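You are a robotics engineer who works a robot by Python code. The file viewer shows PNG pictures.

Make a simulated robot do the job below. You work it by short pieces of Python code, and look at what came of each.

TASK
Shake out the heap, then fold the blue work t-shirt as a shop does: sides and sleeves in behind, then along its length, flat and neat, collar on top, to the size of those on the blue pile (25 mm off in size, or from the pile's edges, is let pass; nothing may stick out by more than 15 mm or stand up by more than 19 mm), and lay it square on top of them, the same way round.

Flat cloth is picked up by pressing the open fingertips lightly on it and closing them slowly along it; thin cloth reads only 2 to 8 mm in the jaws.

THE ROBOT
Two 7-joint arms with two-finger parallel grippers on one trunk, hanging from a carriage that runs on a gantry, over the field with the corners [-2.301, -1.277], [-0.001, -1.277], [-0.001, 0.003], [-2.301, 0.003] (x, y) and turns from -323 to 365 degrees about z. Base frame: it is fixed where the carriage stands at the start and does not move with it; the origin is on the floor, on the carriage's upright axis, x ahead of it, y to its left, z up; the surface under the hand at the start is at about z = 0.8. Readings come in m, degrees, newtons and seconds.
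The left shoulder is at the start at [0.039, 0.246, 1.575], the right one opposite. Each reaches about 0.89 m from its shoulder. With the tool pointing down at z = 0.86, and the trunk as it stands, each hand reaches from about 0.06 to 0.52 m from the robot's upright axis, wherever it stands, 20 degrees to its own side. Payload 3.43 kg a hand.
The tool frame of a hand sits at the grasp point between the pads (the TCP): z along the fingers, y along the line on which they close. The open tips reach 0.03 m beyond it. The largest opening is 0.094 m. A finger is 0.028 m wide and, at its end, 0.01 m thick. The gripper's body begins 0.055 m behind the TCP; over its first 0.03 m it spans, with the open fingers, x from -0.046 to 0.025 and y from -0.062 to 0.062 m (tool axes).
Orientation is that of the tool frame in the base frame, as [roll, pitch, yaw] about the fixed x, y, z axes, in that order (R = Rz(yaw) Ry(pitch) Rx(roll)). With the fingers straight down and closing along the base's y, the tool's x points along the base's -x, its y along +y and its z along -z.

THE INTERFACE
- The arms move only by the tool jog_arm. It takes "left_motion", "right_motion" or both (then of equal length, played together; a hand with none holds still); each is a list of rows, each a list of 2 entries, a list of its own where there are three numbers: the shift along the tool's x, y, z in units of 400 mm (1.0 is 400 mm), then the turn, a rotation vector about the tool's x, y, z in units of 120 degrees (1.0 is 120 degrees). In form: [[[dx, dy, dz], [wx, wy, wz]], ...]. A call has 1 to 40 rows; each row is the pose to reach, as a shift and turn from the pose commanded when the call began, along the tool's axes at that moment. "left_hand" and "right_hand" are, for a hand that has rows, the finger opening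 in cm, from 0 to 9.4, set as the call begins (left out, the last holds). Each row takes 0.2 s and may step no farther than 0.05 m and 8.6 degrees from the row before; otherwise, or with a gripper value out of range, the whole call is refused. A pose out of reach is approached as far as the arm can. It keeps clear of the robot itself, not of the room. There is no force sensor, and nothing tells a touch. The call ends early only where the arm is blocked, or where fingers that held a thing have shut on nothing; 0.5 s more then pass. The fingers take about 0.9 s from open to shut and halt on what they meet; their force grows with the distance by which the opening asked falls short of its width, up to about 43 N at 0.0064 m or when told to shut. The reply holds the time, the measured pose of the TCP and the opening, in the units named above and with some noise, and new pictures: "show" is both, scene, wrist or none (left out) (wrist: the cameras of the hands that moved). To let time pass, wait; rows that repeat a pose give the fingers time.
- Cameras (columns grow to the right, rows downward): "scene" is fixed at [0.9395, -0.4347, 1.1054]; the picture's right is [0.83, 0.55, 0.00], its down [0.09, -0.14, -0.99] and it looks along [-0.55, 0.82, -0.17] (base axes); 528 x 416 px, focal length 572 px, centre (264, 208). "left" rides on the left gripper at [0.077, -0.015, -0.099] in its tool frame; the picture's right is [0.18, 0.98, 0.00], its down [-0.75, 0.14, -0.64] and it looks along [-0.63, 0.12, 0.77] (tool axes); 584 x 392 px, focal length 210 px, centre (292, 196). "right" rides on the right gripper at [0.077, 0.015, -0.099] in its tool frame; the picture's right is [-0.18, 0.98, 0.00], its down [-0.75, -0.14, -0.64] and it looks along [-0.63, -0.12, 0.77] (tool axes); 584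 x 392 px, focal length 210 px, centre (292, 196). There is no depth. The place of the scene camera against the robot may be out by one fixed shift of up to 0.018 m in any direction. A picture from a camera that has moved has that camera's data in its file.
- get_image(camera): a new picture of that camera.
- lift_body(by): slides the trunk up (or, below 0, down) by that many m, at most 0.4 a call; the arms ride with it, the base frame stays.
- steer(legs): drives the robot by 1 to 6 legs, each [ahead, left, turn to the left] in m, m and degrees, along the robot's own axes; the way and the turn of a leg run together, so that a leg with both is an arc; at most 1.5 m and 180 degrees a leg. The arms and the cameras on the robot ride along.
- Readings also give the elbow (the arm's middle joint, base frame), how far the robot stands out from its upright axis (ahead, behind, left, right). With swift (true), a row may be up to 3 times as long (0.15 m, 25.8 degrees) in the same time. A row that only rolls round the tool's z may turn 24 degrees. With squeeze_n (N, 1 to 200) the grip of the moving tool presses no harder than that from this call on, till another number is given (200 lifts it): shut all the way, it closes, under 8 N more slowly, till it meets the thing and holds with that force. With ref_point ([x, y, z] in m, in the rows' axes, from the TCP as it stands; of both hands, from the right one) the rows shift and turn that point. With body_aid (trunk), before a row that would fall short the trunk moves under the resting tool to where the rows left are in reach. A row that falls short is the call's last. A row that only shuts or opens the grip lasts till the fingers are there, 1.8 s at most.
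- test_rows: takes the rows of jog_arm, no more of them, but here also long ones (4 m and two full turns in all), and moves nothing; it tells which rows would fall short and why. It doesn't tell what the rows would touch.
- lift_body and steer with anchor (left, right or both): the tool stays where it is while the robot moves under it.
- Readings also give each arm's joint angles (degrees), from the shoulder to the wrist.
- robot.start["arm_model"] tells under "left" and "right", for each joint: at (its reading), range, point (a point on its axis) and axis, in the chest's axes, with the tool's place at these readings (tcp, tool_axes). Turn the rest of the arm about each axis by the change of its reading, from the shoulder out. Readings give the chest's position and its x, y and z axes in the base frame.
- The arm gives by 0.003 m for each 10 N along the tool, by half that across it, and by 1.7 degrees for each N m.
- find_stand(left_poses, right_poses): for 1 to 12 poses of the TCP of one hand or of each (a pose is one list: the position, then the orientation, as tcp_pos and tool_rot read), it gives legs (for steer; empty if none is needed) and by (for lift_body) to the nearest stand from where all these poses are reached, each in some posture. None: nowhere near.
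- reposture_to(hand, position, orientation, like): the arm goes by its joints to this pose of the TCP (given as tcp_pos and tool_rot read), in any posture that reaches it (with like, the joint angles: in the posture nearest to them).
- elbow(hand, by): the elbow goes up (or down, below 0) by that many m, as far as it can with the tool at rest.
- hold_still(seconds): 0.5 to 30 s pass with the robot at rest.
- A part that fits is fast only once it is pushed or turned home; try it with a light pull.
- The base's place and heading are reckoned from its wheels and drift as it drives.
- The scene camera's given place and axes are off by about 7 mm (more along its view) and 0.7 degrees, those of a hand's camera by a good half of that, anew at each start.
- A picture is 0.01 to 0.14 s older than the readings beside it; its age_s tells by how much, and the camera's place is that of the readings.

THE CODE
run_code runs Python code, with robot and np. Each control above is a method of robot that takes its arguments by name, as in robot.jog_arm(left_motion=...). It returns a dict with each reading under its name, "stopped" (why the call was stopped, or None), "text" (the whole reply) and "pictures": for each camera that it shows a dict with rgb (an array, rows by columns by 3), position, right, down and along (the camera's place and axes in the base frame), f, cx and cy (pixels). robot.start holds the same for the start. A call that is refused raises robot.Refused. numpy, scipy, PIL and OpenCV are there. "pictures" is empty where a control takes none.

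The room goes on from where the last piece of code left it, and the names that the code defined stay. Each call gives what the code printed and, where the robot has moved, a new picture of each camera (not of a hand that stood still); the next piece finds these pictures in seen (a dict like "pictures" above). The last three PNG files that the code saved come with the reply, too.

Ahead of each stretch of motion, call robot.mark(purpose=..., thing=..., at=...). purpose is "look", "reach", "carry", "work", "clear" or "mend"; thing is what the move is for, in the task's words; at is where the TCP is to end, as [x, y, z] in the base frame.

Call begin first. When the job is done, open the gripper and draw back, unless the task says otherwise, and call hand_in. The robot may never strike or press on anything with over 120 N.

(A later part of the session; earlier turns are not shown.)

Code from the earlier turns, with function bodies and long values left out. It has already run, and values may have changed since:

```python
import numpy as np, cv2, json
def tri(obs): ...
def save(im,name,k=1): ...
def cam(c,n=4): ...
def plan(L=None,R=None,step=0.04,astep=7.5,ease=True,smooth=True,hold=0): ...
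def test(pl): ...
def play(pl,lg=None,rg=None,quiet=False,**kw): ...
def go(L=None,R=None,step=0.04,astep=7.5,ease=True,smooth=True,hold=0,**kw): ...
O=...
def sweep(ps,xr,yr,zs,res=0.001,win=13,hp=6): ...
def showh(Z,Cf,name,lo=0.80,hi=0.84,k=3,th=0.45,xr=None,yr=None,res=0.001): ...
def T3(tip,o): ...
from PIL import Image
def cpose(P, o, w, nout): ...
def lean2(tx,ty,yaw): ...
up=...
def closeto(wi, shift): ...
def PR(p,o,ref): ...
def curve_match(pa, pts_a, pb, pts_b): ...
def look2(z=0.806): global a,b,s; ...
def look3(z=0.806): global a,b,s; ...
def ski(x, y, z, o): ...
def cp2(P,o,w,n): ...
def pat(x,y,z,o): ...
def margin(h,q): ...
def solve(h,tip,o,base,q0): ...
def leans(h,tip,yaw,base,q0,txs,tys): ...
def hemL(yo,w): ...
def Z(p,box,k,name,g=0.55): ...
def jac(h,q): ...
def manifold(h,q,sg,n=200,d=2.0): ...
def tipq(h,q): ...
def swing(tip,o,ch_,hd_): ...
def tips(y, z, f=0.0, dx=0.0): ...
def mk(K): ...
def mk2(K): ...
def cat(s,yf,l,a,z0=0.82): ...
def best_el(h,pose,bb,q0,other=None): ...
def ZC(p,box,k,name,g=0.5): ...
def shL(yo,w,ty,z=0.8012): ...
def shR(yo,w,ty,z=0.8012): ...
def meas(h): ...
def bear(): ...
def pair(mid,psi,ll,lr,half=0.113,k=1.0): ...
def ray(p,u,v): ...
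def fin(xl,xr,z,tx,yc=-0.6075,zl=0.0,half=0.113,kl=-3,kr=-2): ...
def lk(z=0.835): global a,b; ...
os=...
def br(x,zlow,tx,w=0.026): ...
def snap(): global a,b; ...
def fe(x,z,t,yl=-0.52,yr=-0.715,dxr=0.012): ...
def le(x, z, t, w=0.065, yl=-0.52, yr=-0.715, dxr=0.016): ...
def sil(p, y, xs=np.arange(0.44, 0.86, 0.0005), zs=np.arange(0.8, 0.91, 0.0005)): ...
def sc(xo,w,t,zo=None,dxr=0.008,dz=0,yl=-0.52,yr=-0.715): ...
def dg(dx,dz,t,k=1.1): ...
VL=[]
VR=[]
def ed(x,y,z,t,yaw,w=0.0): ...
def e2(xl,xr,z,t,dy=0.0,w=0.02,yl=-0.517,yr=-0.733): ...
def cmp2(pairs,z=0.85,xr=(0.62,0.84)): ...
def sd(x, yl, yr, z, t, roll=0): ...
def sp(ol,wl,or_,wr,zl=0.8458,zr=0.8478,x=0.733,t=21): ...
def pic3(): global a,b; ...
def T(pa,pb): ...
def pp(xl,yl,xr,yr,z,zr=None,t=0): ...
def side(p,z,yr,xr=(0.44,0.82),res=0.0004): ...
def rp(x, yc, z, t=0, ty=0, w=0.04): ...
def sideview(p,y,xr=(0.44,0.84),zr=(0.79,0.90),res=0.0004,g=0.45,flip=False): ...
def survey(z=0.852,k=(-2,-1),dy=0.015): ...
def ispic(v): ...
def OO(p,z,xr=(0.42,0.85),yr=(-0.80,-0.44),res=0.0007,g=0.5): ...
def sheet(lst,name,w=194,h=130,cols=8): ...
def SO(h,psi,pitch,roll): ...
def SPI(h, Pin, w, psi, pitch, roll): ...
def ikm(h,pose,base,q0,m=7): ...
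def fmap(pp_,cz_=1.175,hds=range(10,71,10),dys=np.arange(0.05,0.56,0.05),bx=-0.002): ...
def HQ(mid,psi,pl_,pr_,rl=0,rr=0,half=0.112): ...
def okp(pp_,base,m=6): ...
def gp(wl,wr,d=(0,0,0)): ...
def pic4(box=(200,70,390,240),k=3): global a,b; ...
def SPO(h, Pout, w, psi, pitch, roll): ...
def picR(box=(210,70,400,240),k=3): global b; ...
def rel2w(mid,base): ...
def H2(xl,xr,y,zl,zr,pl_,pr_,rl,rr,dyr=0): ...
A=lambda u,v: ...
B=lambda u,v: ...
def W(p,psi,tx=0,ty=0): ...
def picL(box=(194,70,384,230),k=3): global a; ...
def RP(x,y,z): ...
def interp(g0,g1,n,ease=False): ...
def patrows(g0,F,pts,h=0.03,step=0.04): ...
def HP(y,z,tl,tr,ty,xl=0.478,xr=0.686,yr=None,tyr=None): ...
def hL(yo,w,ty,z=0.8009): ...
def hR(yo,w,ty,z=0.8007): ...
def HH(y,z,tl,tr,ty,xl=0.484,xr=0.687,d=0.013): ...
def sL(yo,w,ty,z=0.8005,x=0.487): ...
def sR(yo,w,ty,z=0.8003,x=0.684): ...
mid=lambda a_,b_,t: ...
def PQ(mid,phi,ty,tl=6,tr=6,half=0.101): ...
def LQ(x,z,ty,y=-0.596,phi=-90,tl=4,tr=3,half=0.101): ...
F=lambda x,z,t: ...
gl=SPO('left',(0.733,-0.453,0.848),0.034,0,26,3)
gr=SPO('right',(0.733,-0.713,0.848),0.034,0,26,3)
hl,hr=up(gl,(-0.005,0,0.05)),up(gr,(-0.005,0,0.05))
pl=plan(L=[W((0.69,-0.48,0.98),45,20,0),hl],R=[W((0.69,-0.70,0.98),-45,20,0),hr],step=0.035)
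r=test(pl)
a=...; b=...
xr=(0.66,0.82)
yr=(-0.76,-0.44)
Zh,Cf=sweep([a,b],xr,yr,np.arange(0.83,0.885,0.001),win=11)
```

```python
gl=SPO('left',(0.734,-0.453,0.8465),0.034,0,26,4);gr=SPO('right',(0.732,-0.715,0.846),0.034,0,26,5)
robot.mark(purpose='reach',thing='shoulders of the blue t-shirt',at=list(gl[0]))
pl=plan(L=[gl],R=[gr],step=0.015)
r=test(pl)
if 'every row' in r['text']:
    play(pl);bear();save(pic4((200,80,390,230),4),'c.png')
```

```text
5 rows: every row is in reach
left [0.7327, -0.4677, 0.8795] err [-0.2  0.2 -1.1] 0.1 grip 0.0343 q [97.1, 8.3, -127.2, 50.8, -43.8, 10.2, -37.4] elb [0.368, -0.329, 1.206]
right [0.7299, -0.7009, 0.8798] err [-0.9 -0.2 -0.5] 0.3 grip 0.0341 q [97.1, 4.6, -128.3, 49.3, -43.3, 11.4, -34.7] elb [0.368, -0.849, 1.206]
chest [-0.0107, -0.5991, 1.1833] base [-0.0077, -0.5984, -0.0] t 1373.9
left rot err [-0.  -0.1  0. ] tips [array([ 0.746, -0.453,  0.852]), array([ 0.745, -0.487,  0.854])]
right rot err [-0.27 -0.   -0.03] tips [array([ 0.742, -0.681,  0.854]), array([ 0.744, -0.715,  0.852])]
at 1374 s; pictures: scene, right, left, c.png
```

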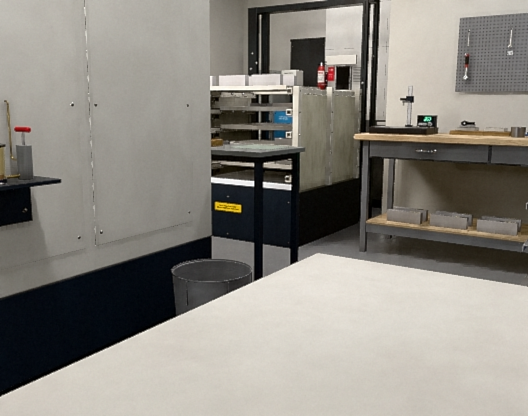

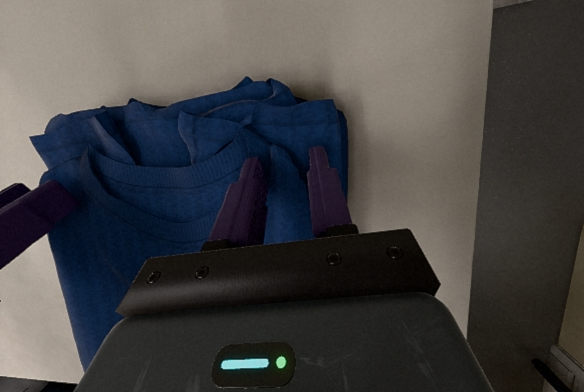

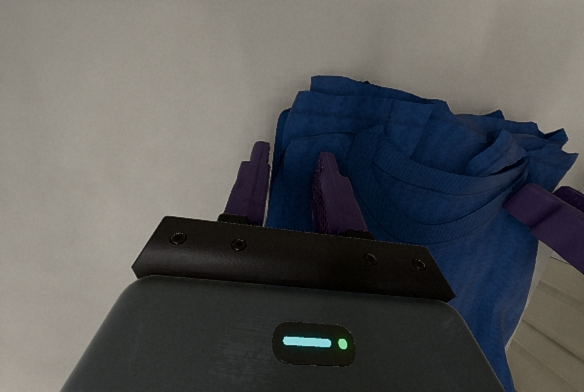

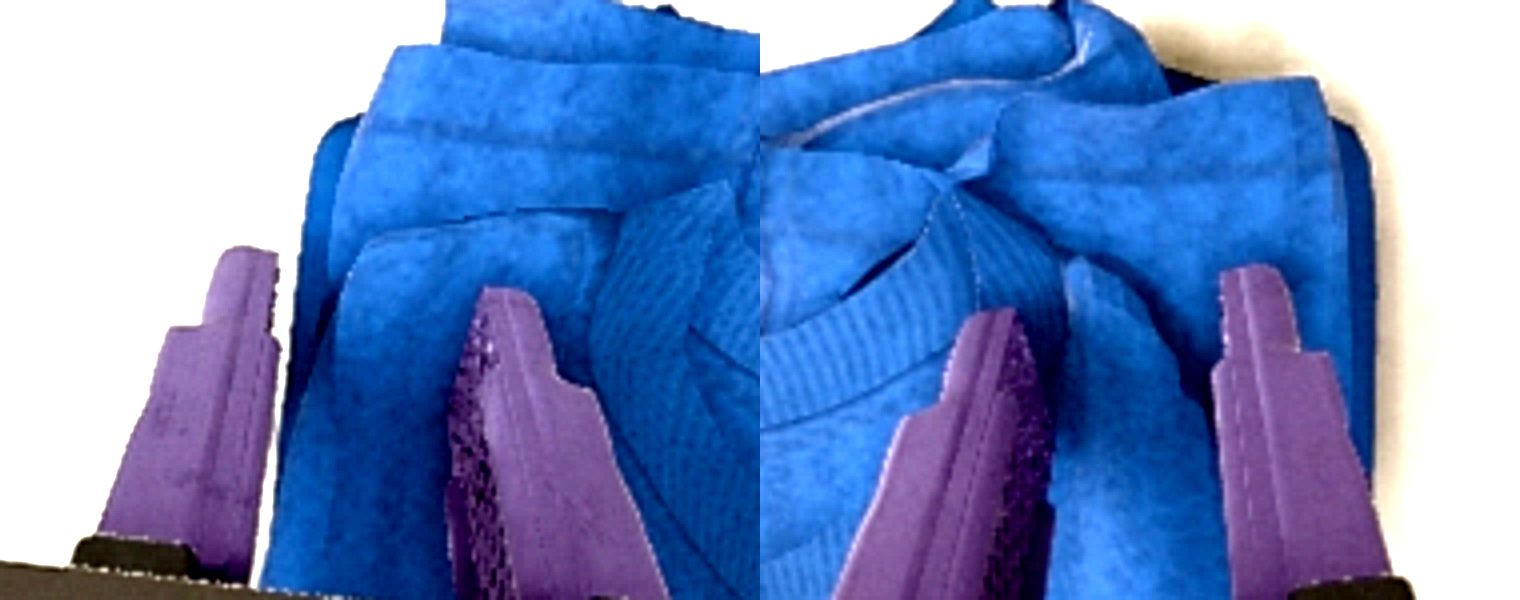

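```python
robot.mark(purpose='work',thing='shoulders of the blue t-shirt, pinched',at=list(gl[0]))
gl2=up(gl,(0,-0.005,-0.0005));gr2=up(gr,(0,0.001,-0.0008))
play({'left':[gl2],'right':[gr2]},lg=0,rg=0,squeeze_n=7.5);bear();save(pic4((200,80,390,230),4),'c.png')
```

```text
left [0.7325, -0.4727, 0.8801] err [-0.4  0.2 -0. ] 0.2 grip 0.0154 q [97.0, 7.8, -127.0, 50.3, -44.0, 10.4, -37.3] elb [0.369, -0.332, 1.206]
right [0.7308, -0.6999, 0.8789] err [-0.  -0.2 -0.6] 0.1 grip 0.015 q [96.9, 4.4, -128.3, 48.8, -43.1, 11.7, -34.9] elb [0.368, -0.848, 1.205]
chest [-0.0106, -0.5991, 1.1833] base [-0.0077, -0.5984, -0.0] t 1375.6
left rot err [-0.18  0.   -0.09] tips [array([ 0.746, -0.467,  0.853]), array([ 0.745, -0.483,  0.854])]
right rot err [-0.09 -0.   -0.04] tips [array([ 0.744, -0.69 ,  0.853]), array([ 0.744, -0.705,  0.852])]
at 1377 s; pictures: scene, right, left, c.png
```

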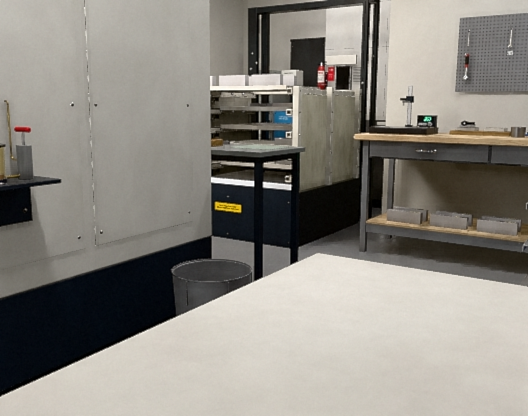

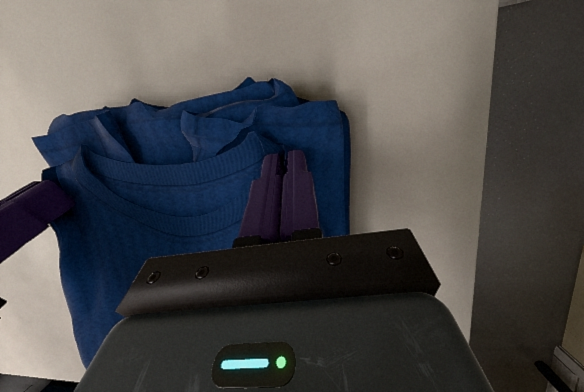

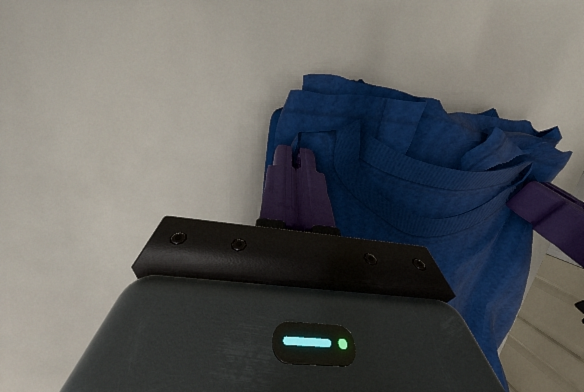

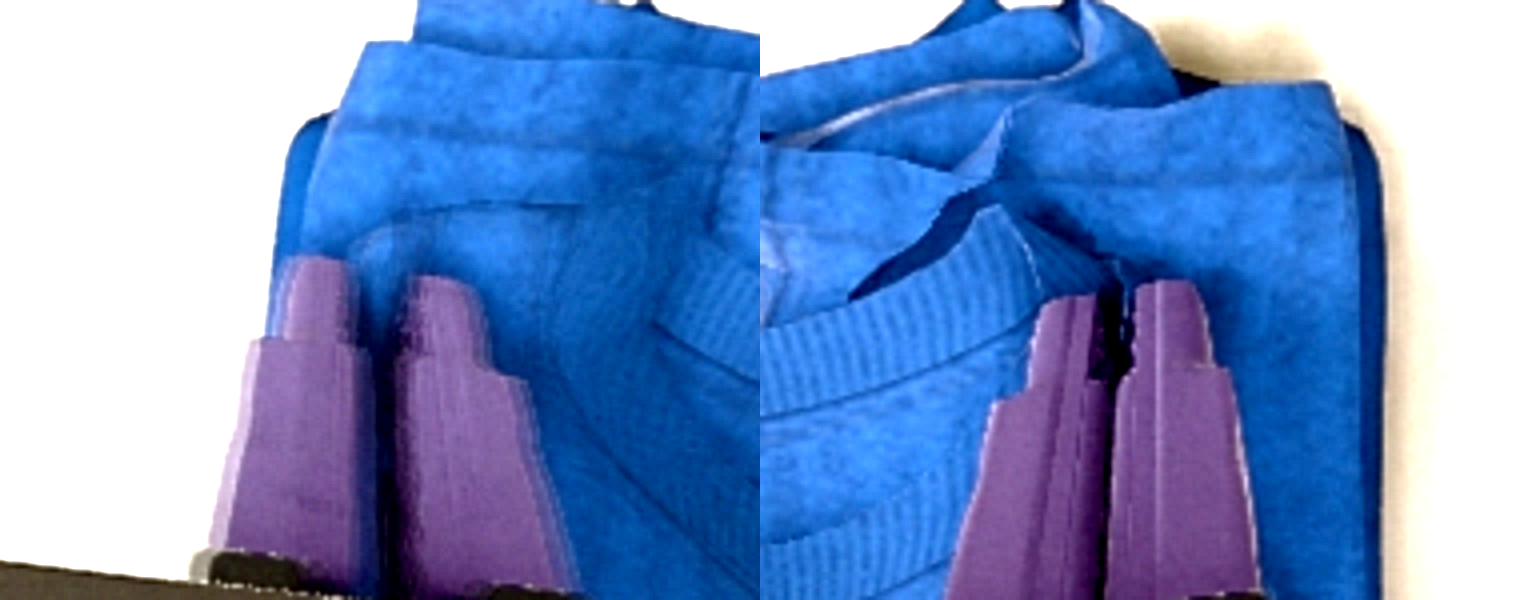

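```python
robot.mark(purpose='work',thing='top half of the blue t-shirt, drawn out over the hem',at=[0.77,-0.48,0.885])
def SH(x,z,t,yl,yr,rl=3,rr=3): return T3(np.array([x,yl,z]),SO('left',0,t,rl)),T3(np.array([x-0.002,yr,z]),SO('right',0,t,rr))
K=[SH(0.746,0.862,27,-0.475,-0.698),SH(0.748,0.88,28,-0.476,-0.70)]
pl=plan(L=[k[0] for k in K],R=[k[1] for k in K],step=0.01)
r=test(pl)
if 'every row' in r['text']:
    play(pl,lg=0,rg=0,squeeze_n=25);bear();save(pic4((150,60,450,260),2),'c.png')
    Z(a,(200,60,584,392),3,'a.png');Z(b,(0,60,384,392),3,'b.png')
```

```text
4 rows: every row is in reach
left [0.7337, -0.4751, 0.9058] err [-0.2 -0.7 -0.7] 0.3 grip 0.0042 q [99.7, 8.2, -126.2, 53.0, -46.0, 8.4, -36.3] elb [0.3669, -0.33, 1.222]
right [0.7317, -0.7015, 0.9058] err [-0.2  0.1 -0.7] 0.3 grip 0.0035 q [99.9, 5.0, -127.7, 51.8, -45.5, 9.3, -33.7] elb [0.367, -0.851, 1.223]
chest [-0.0108, -0.5991, 1.1833] base [-0.0077, -0.5984, -0.0] t 1377.9
left rot err [-0.   0.3  0.1] tips [array([ 0.748, -0.474,  0.879]), array([ 0.748, -0.479,  0.879])]
right rot err [ 0.   0.2 -0.2] tips [array([ 0.746, -0.698,  0.879]), array([ 0.746, -0.702,  0.879])]
at 1378 s; pictures: scene, right, left, c.png, a.png, b.png
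```

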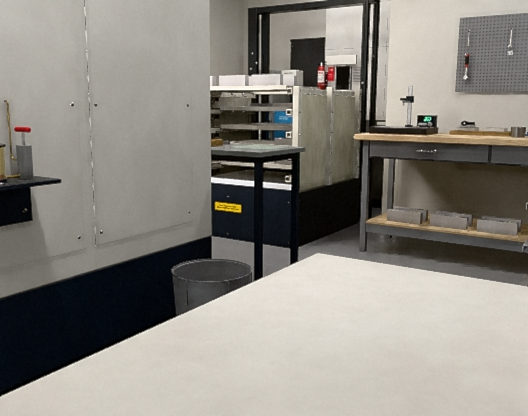

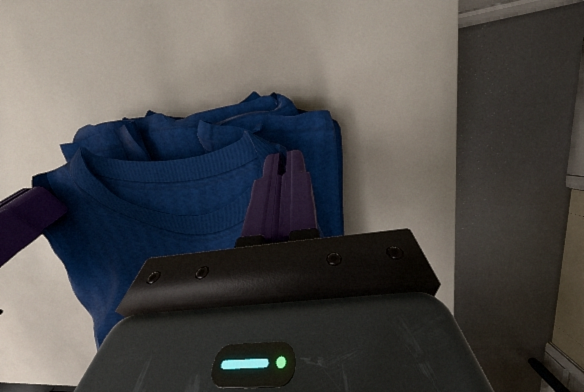

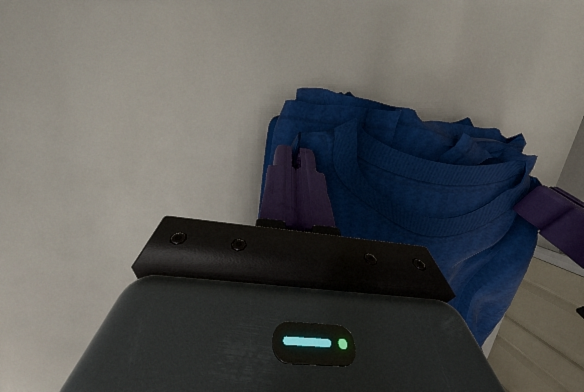

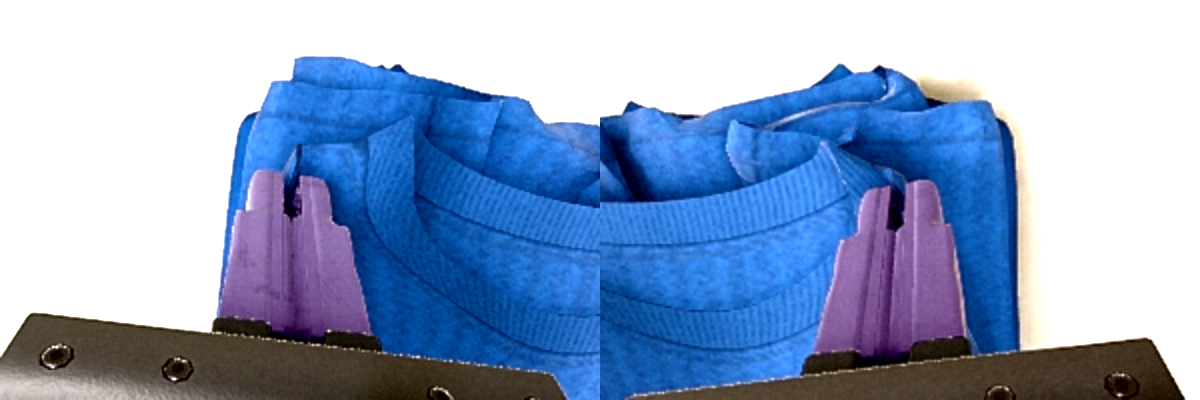

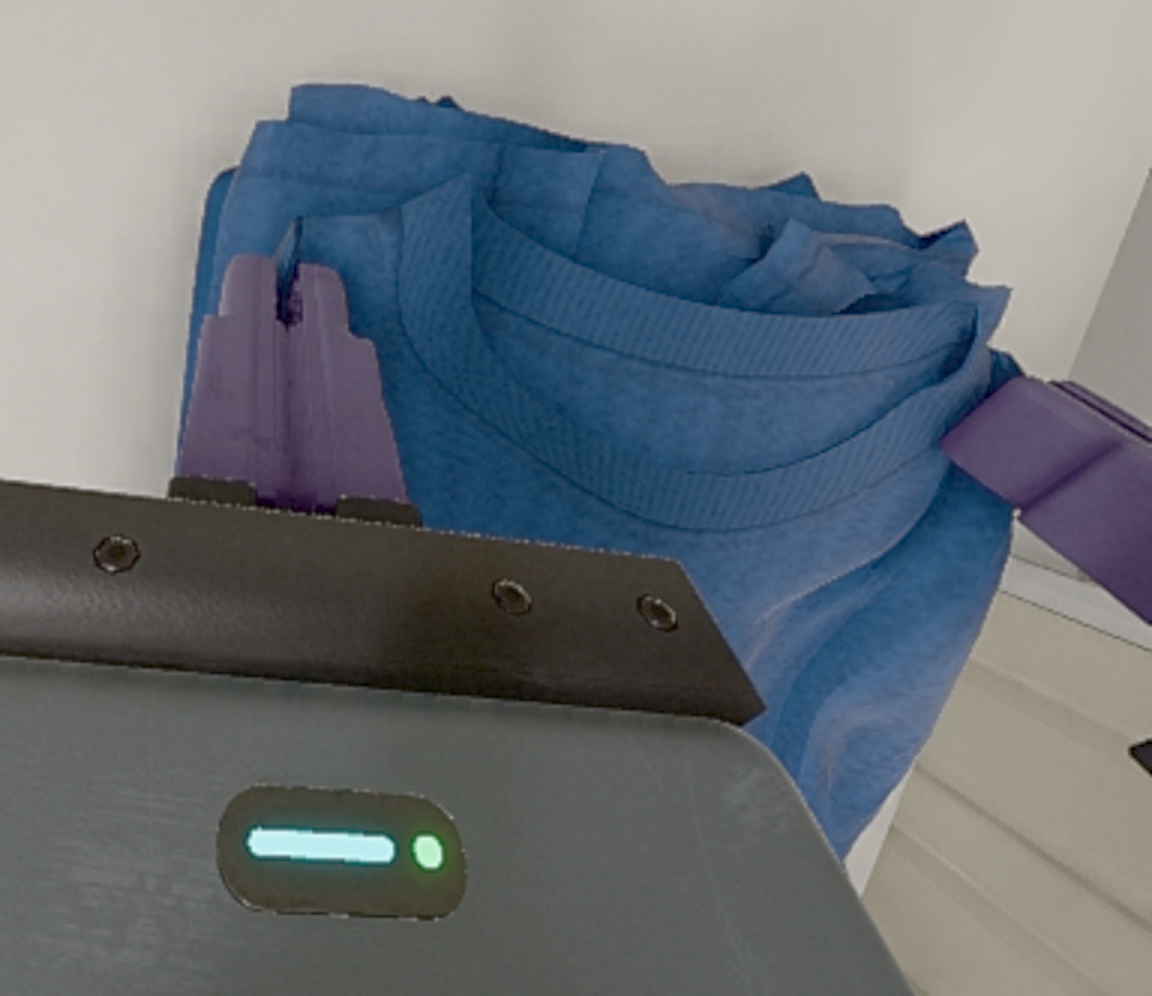

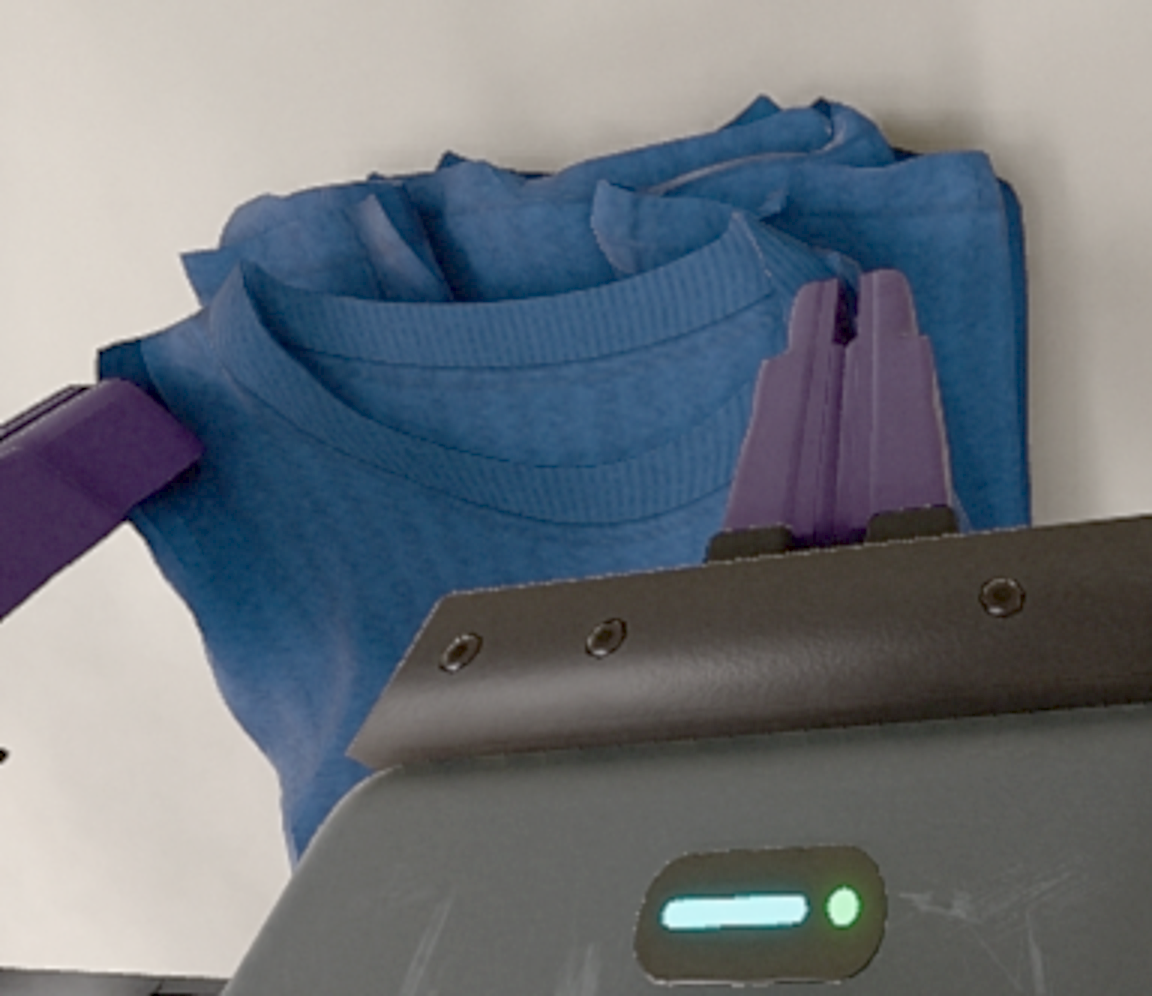

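```python
K=[SH(0.765,0.883,31,-0.479,-0.708),SH(0.781,0.874,34,-0.481,-0.713),SH(0.785,0.861,34,-0.481,-0.714)]
pl=plan(L=[k[0] for k in K],R=[k[1] for k in K],step=0.008)
r=test(pl)
if 'every row' in r['text']:
    play(pl);bear();a=cam('left',6);b=cam('right',6)
    O(b,'a.png',xr=(0.52,0.86),yr=(-0.80,-0.42),res=0.0005,z=0.852)
    O(a,'b.png',xr=(0.52,0.86),yr=(-0.80,-0.42),res=0.0005,z=0.852);save(pic4((150,60,450,260),2),'c.png')
```

```text
8 rows: every row is in reach
left [0.7675, -0.4806, 0.8853] err [-0.7 -1.2 -0.5] 0.3 grip 0.0042 q [93.9, 5.0, -125.2, 43.5, -40.7, 4.7, -40.3] elb [0.37, -0.349, 1.187]
right [0.7659, -0.7142, 0.8863] err [-0.3  1.4  0.5] 0.4 grip 0.0035 q [94.0, 4.8, -124.9, 43.9, -40.8, 4.3, -40.0] elb [0.369, -0.849, 1.188]
chest [-0.0108, -0.5991, 1.1822] base [-0.0077, -0.5984, -0.0] t 1380.0
left rot err [-0.25  0.1   0.03] tips [array([ 0.784, -0.48 ,  0.86 ]), array([ 0.784, -0.484,  0.861])]
right rot err [ 0.41 -0.   -0.02] tips [array([ 0.783, -0.711,  0.862]), array([ 0.783, -0.714,  0.861])]
at 1380 s; pictures: scene, right, left, a.png, b.png, c.png
```

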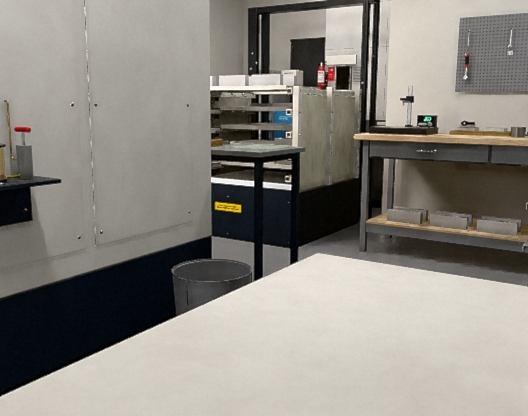

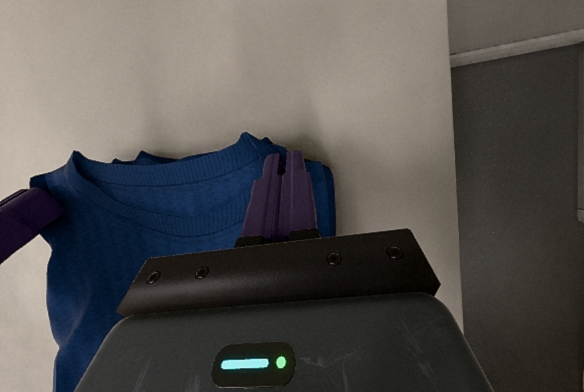

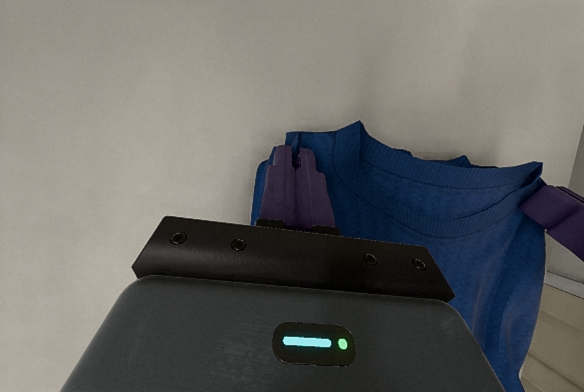

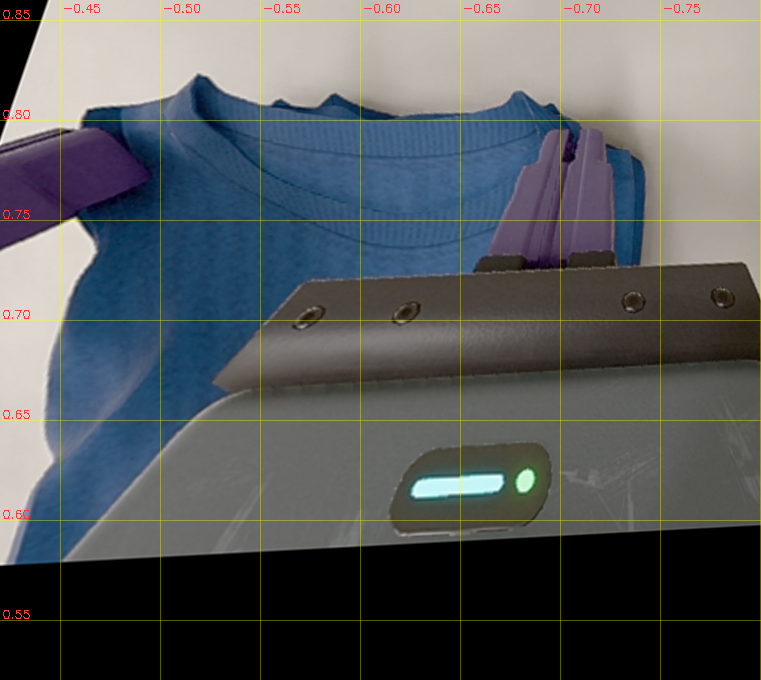

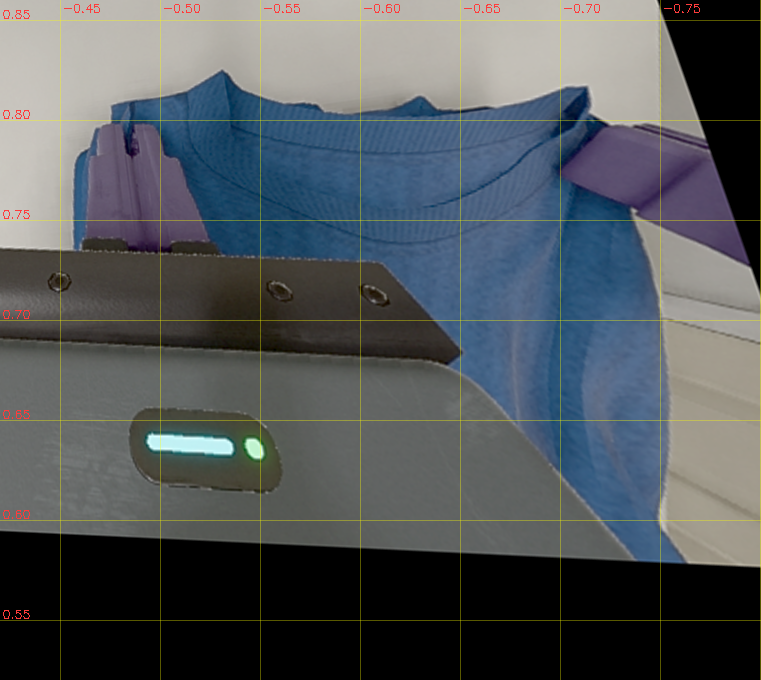

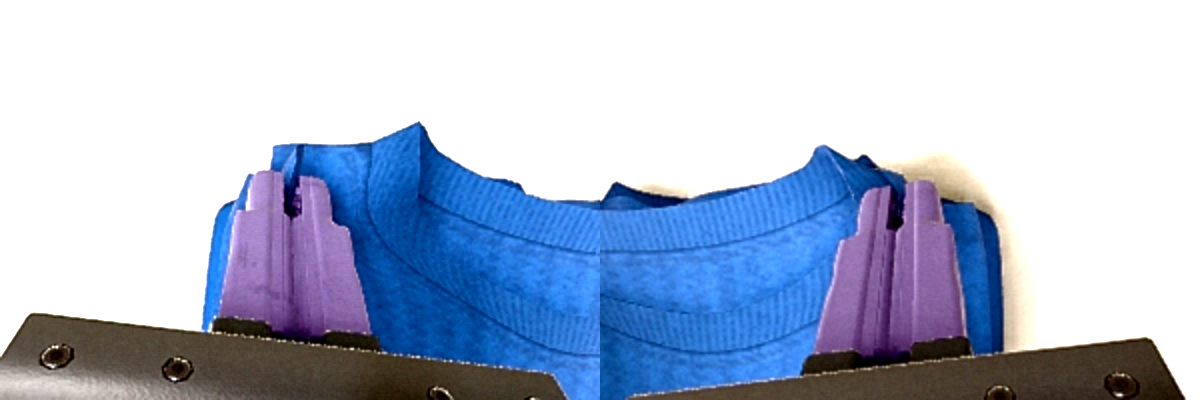

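```python
g=SH(0.785,0.857,34,-0.482,-0.713)
play({'left':[g[0]],'right':[g[1]]},quiet=True)
robot.mark(purpose='clear',thing='shoulders of the blue t-shirt',at=[0.62,-0.48,1.07])
K=[SH(0.785,0.858,34,-0.481,-0.714,0,0),SH(0.785,0.859,34,-0.474,-0.721,-3,-3),SH(0.785,0.859,34,-0.472,-0.723,-3,-3)]
play({'left':[k[0] for k in K],'right':[k[1] for k in K]},lg=2.0,rg=2.0,quiet=True)
K=[SH(0.785,0.859,34,-0.463,-0.732,-3,-3),SH(0.785,0.860,34,-0.456,-0.739,-3,-3),SH(0.783,0.875,34,-0.455,-0.74,-3,-3)]
play({'left':[k[0] for k in K],'right':[k[1] for k in K]},quiet=True)
im=pic4((150,60,450,260),2)
gf=fe(0.63,1.04,14,dxr=0,yl=-0.495,yr=-0.70)
pl=plan(L=[W((0.765,-0.465,0.92),15,31,0),W((0.70,-0.485,0.99),55,22,0),gf[0]],R=[W((0.765,-0.73,0.92),-15,31,0),W((0.70,-0.71,0.99),-55,22,0),gf[1]],step=0.035)
r=test(pl)
if 'every row' in r['text']:
    play(pl);a=cam('left',8);b=cam('right',8);VL.append(a);VR.append(b)
    O(b,'a.png',xr=(0.40,0.86),yr=(-0.80,-0.40),res=0.0005,z=0.855)
    O(a,'b.png',xr=(0.40,0.86),yr=(-0.80,-0.40),res=0.0005,z=0.855);save(im,'c.png')
```

```text
14 rows: every row is in reach
left [0.6218, -0.4945, 1.0677] err [-0.9  0.5 -1.4] 0.1 grip 0.02 q [116.8, 12.5, -112.2, 69.0, -76.4, 18.5, 56.4] elb [0.336, -0.308, 1.324]
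right [0.6226, -0.7002, 1.0692] err [-0.1 -0.2  0.1] 0.1 grip 0.0196 q [116.8, 11.8, -112.1, 68.2, -76.4, 18.7, 56.1] elb [0.335, -0.887, 1.324]
chest [-0.0106, -0.5991, 1.1825] base [-0.0077, -0.5984, -0.0] t 1386.8
at 1387 s; pictures: scene, right, left, a.png, b.png, c.png
```

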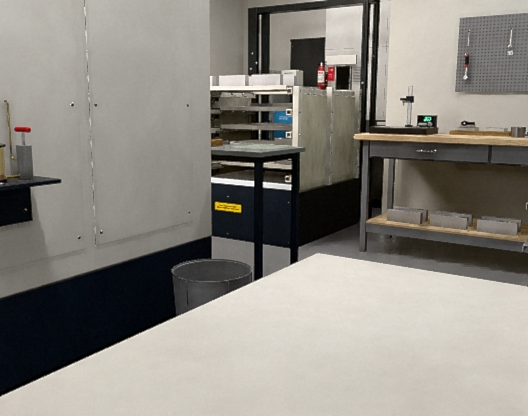

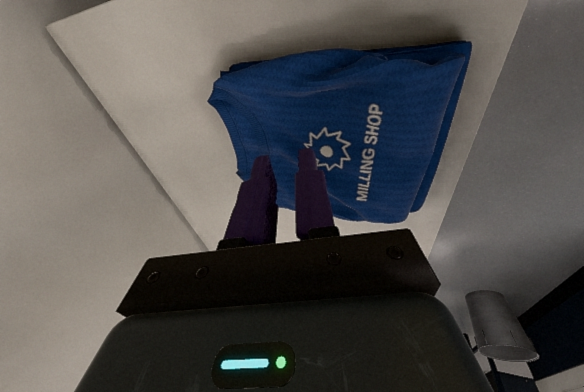

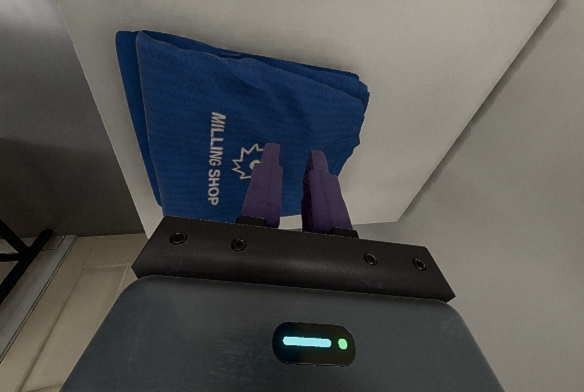

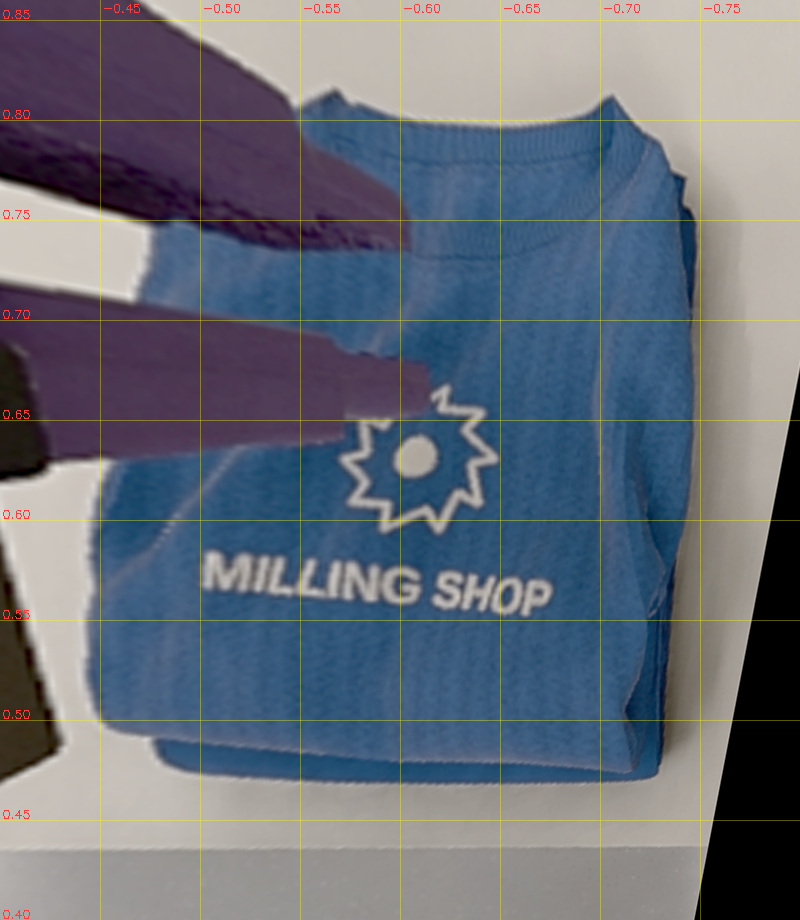

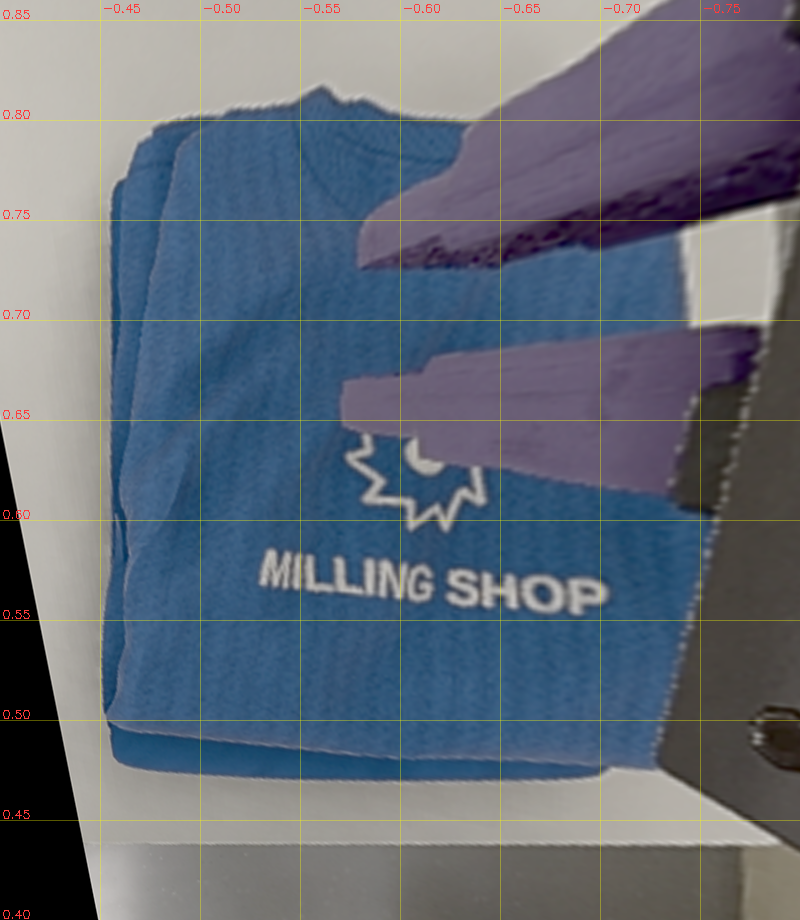

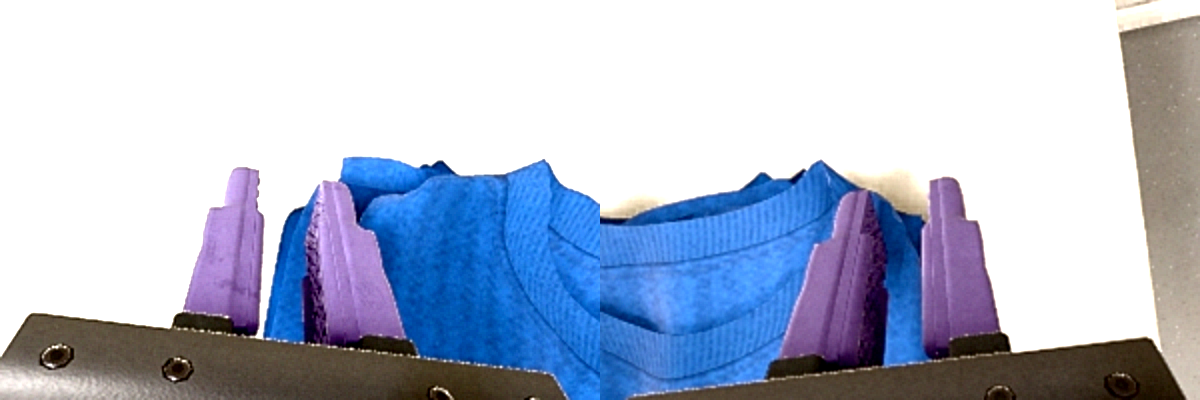

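```python
robot.mark(purpose='mend',thing='collar end of the blue t-shirt, drawn back to the middle',at=[0.75,-0.50,0.88])
P=lambda x,y,z,t=28: W((x,y,z),90,t,0)
pl=plan(L=[P(0.73,-0.515,0.93,24),P(0.765,-0.522,0.875),P(0.766,-0.522,0.8535)],R=[W((0.66,-0.72,1.0),-90,18,4),W((0.68,-0.73,0.98),-90,20,6),W((0.68,-0.73,0.98),-90,20,6)],step=0.03)
r=test(pl)
if 'every row' in r['text']:
    play(pl,lg=0,rg=0,squeeze_n=10,quiet=True);bear()
    go(L=[P(0.765,-0.503,0.8535)],step=0.006);bear()
    a=cam('left',6);b=cam('right',6)
    O(b,'a.png',xr=(0.46,0.86),yr=(-0.80,-0.42),res=0.0005,z=0.855)
    O(a,'b.png',xr=(0.60,0.86),yr=(-0.70,-0.42),res=0.0005,z=0.852)
```

```text
9 rows: every row is in reach
left rot err [0.1 0.2 0.1] tips [array([ 0.765, -0.522,  0.853]), array([ 0.765, -0.522,  0.853])]
right rot err [-0.24  0.2  -0.18] tips [array([ 0.68 , -0.73 ,  0.979]), array([ 0.68 , -0.73 ,  0.979])]
left [0.7507, -0.5034, 0.8793] err [-0.2 -0.4 -0.7] 0.1 grip 0.0 q [92.2, -2.2, -125.5, 34.6, -49.1, 10.0, 49.0] elb [0.368, -0.392, 1.179]
right [0.6698, -0.7335, 1.0077] err [ 0.  -0.6 -0.4] 0.4 grip 0.0 q [109.7, 18.0, -114.3, 68.0, -62.9, 12.2, 53.6] elb [0.345, -0.923, 1.284]
chest [-0.0105, -0.5993, 1.1841] base [-0.0077, -0.5984, -0.0] t 1390.3
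left rot err [-0.   0.1  0.1] tips [array([ 0.765, -0.503,  0.853]), array([ 0.765, -0.503,  0.853])]
right rot err [-0.24  0.2  -0.18] tips [array([ 0.68 , -0.731,  0.98 ]), array([ 0.68 , -0.731,  0.98 ])]
at 1390 s; pictures: scene, right, left, a.png, b.png
```

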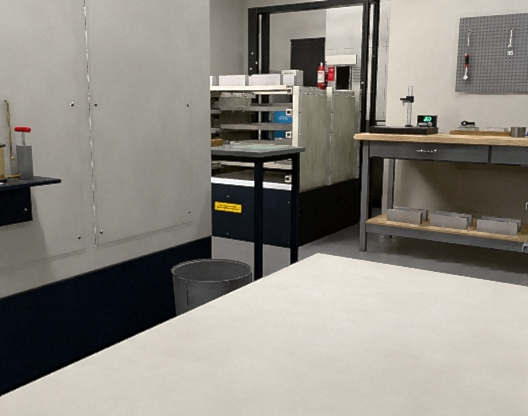

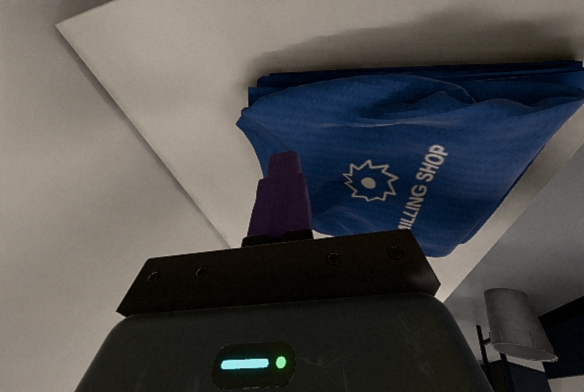

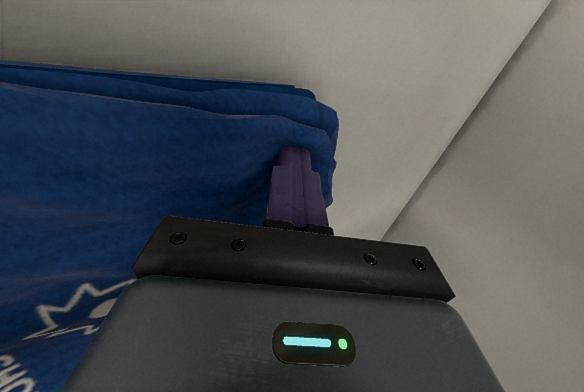

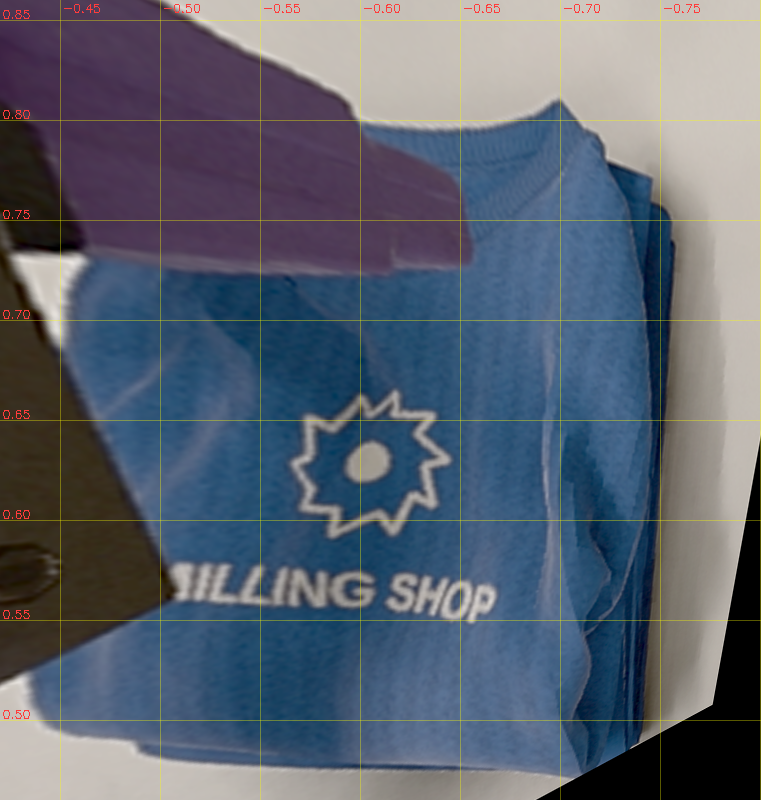

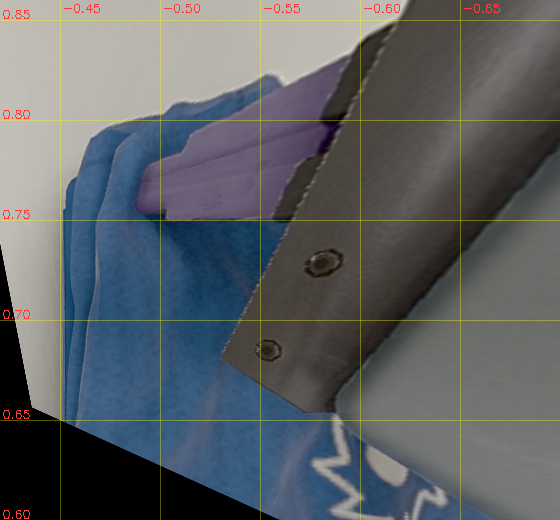

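```python
go(L=[P(0.764,-0.496,0.8533)],step=0.004,quiet=True)
robot.mark(purpose='reach',thing='fold of the blue t-shirt',at=[0.52,-0.495,1.03])
gf=fe(0.53,1.02,12,dxr=0,yl=-0.495,yr=-0.70)
pl=plan(L=[P(0.762,-0.496,0.885),P(0.68,-0.495,0.97,20),gf[0]],R=[W((0.66,-0.725,0.985),-90,19,5),W((0.61,-0.71,1.0),-90,16,2),gf[1]],step=0.035)
r=test(pl)
if 'every row' in r['text']:
    play(pl);a=cam('left',8);b=cam('right',8);VL.append(a);VR.append(b)
    O(b,'a.png',xr=(0.40,0.86),yr=(-0.80,-0.40),res=0.0005,z=0.855)
    O(a,'b.png',xr=(0.40,0.86),yr=(-0.80,-0.40),res=0.0005,z=0.855)
```

```text
10 rows: every row is in reach
left [0.5234, -0.4944, 1.048] err [-0.4  0.6 -1.3] 0.1 grip 0.0 q [123.9, 21.2, -115.1, 98.0, -70.6, 17.8, 75.3] elb [0.308, -0.257, 1.355]
right [0.5238, -0.7004, 1.0495] err [ 0.  -0.4  0.2] 0.2 grip 0.0 q [123.6, 20.5, -114.5, 97.3, -71.1, 17.8, 75.3] elb [0.309, -0.938, 1.354]
chest [-0.0107, -0.5991, 1.1838] base [-0.0077, -0.5984, -0.0] t 1393.9
at 1394 s; pictures: scene, right, left, a.png, b.png
```

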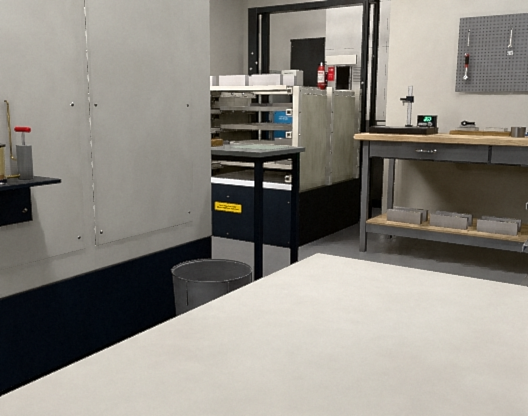

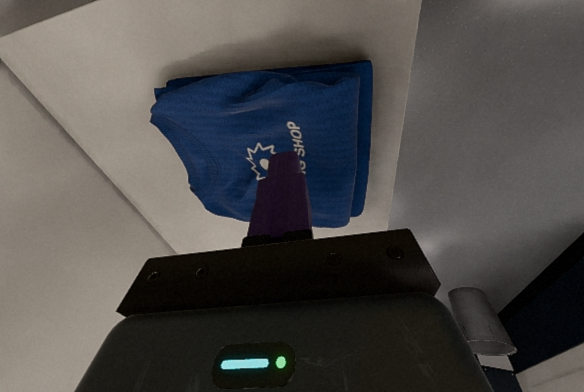

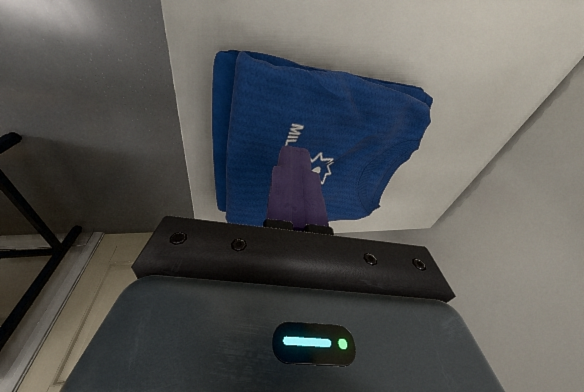

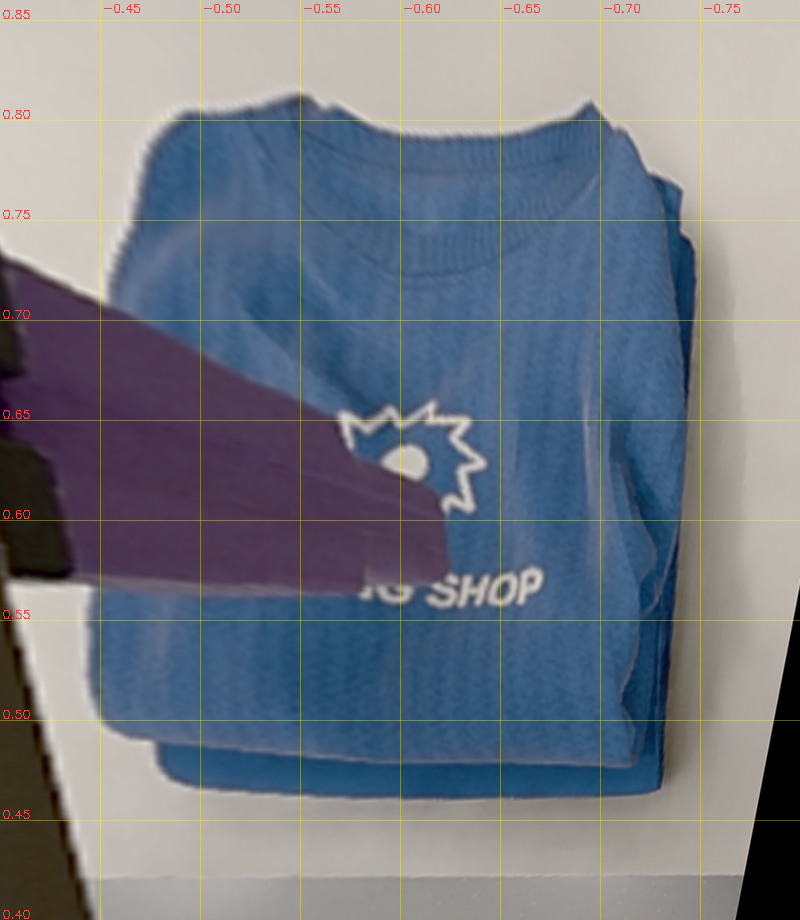

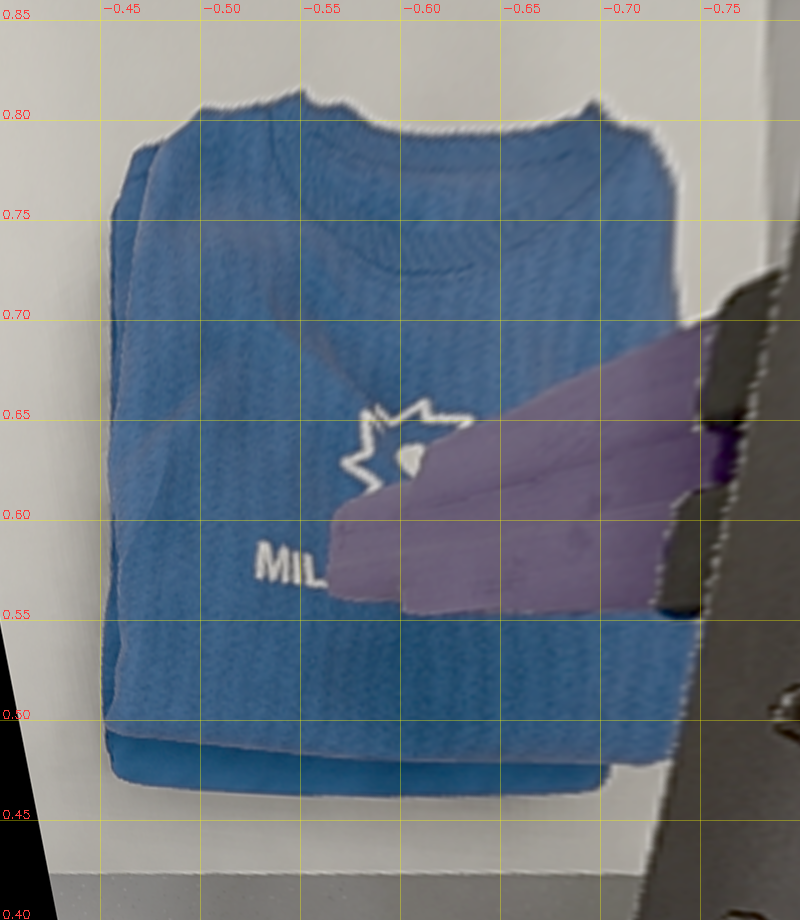

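```python
zs=np.arange(0.83,0.90,0.001);xr=(0.44,0.83);yr=(-0.76,-0.43)
Z1,C1=sweep([VL[-2],VL[-1]],xr,yr,zs,win=15);Z2,C2=sweep([VR[-2],VR[-1]],xr,yr,zs,win=15);Z3,C3=sweep([VL[-1],VR[-1]],xr,yr,zs,win=17)
Zc=np.where(C1>C2,Z1,Z2);Cc=np.maximum(C1,C2)
showh(Zc,Cc,'h.png',lo=0.835,hi=0.89,k=2,th=0.45);showh(Z3,C3,'h2.png',lo=0.835,hi=0.89,k=2,th=0.35)
save(np.hstack([np.array(Image.open('h.png')),np.array(Image.open('h2.png'))]),'h.png');os.remove('h2.png')
ZC(b,(140,45,390,235),5,'b.png');ZC(a,(200,35,450,230),5,'a.png')
```

```text
at 1394 s; pictures: h.png, b.png, a.png
```

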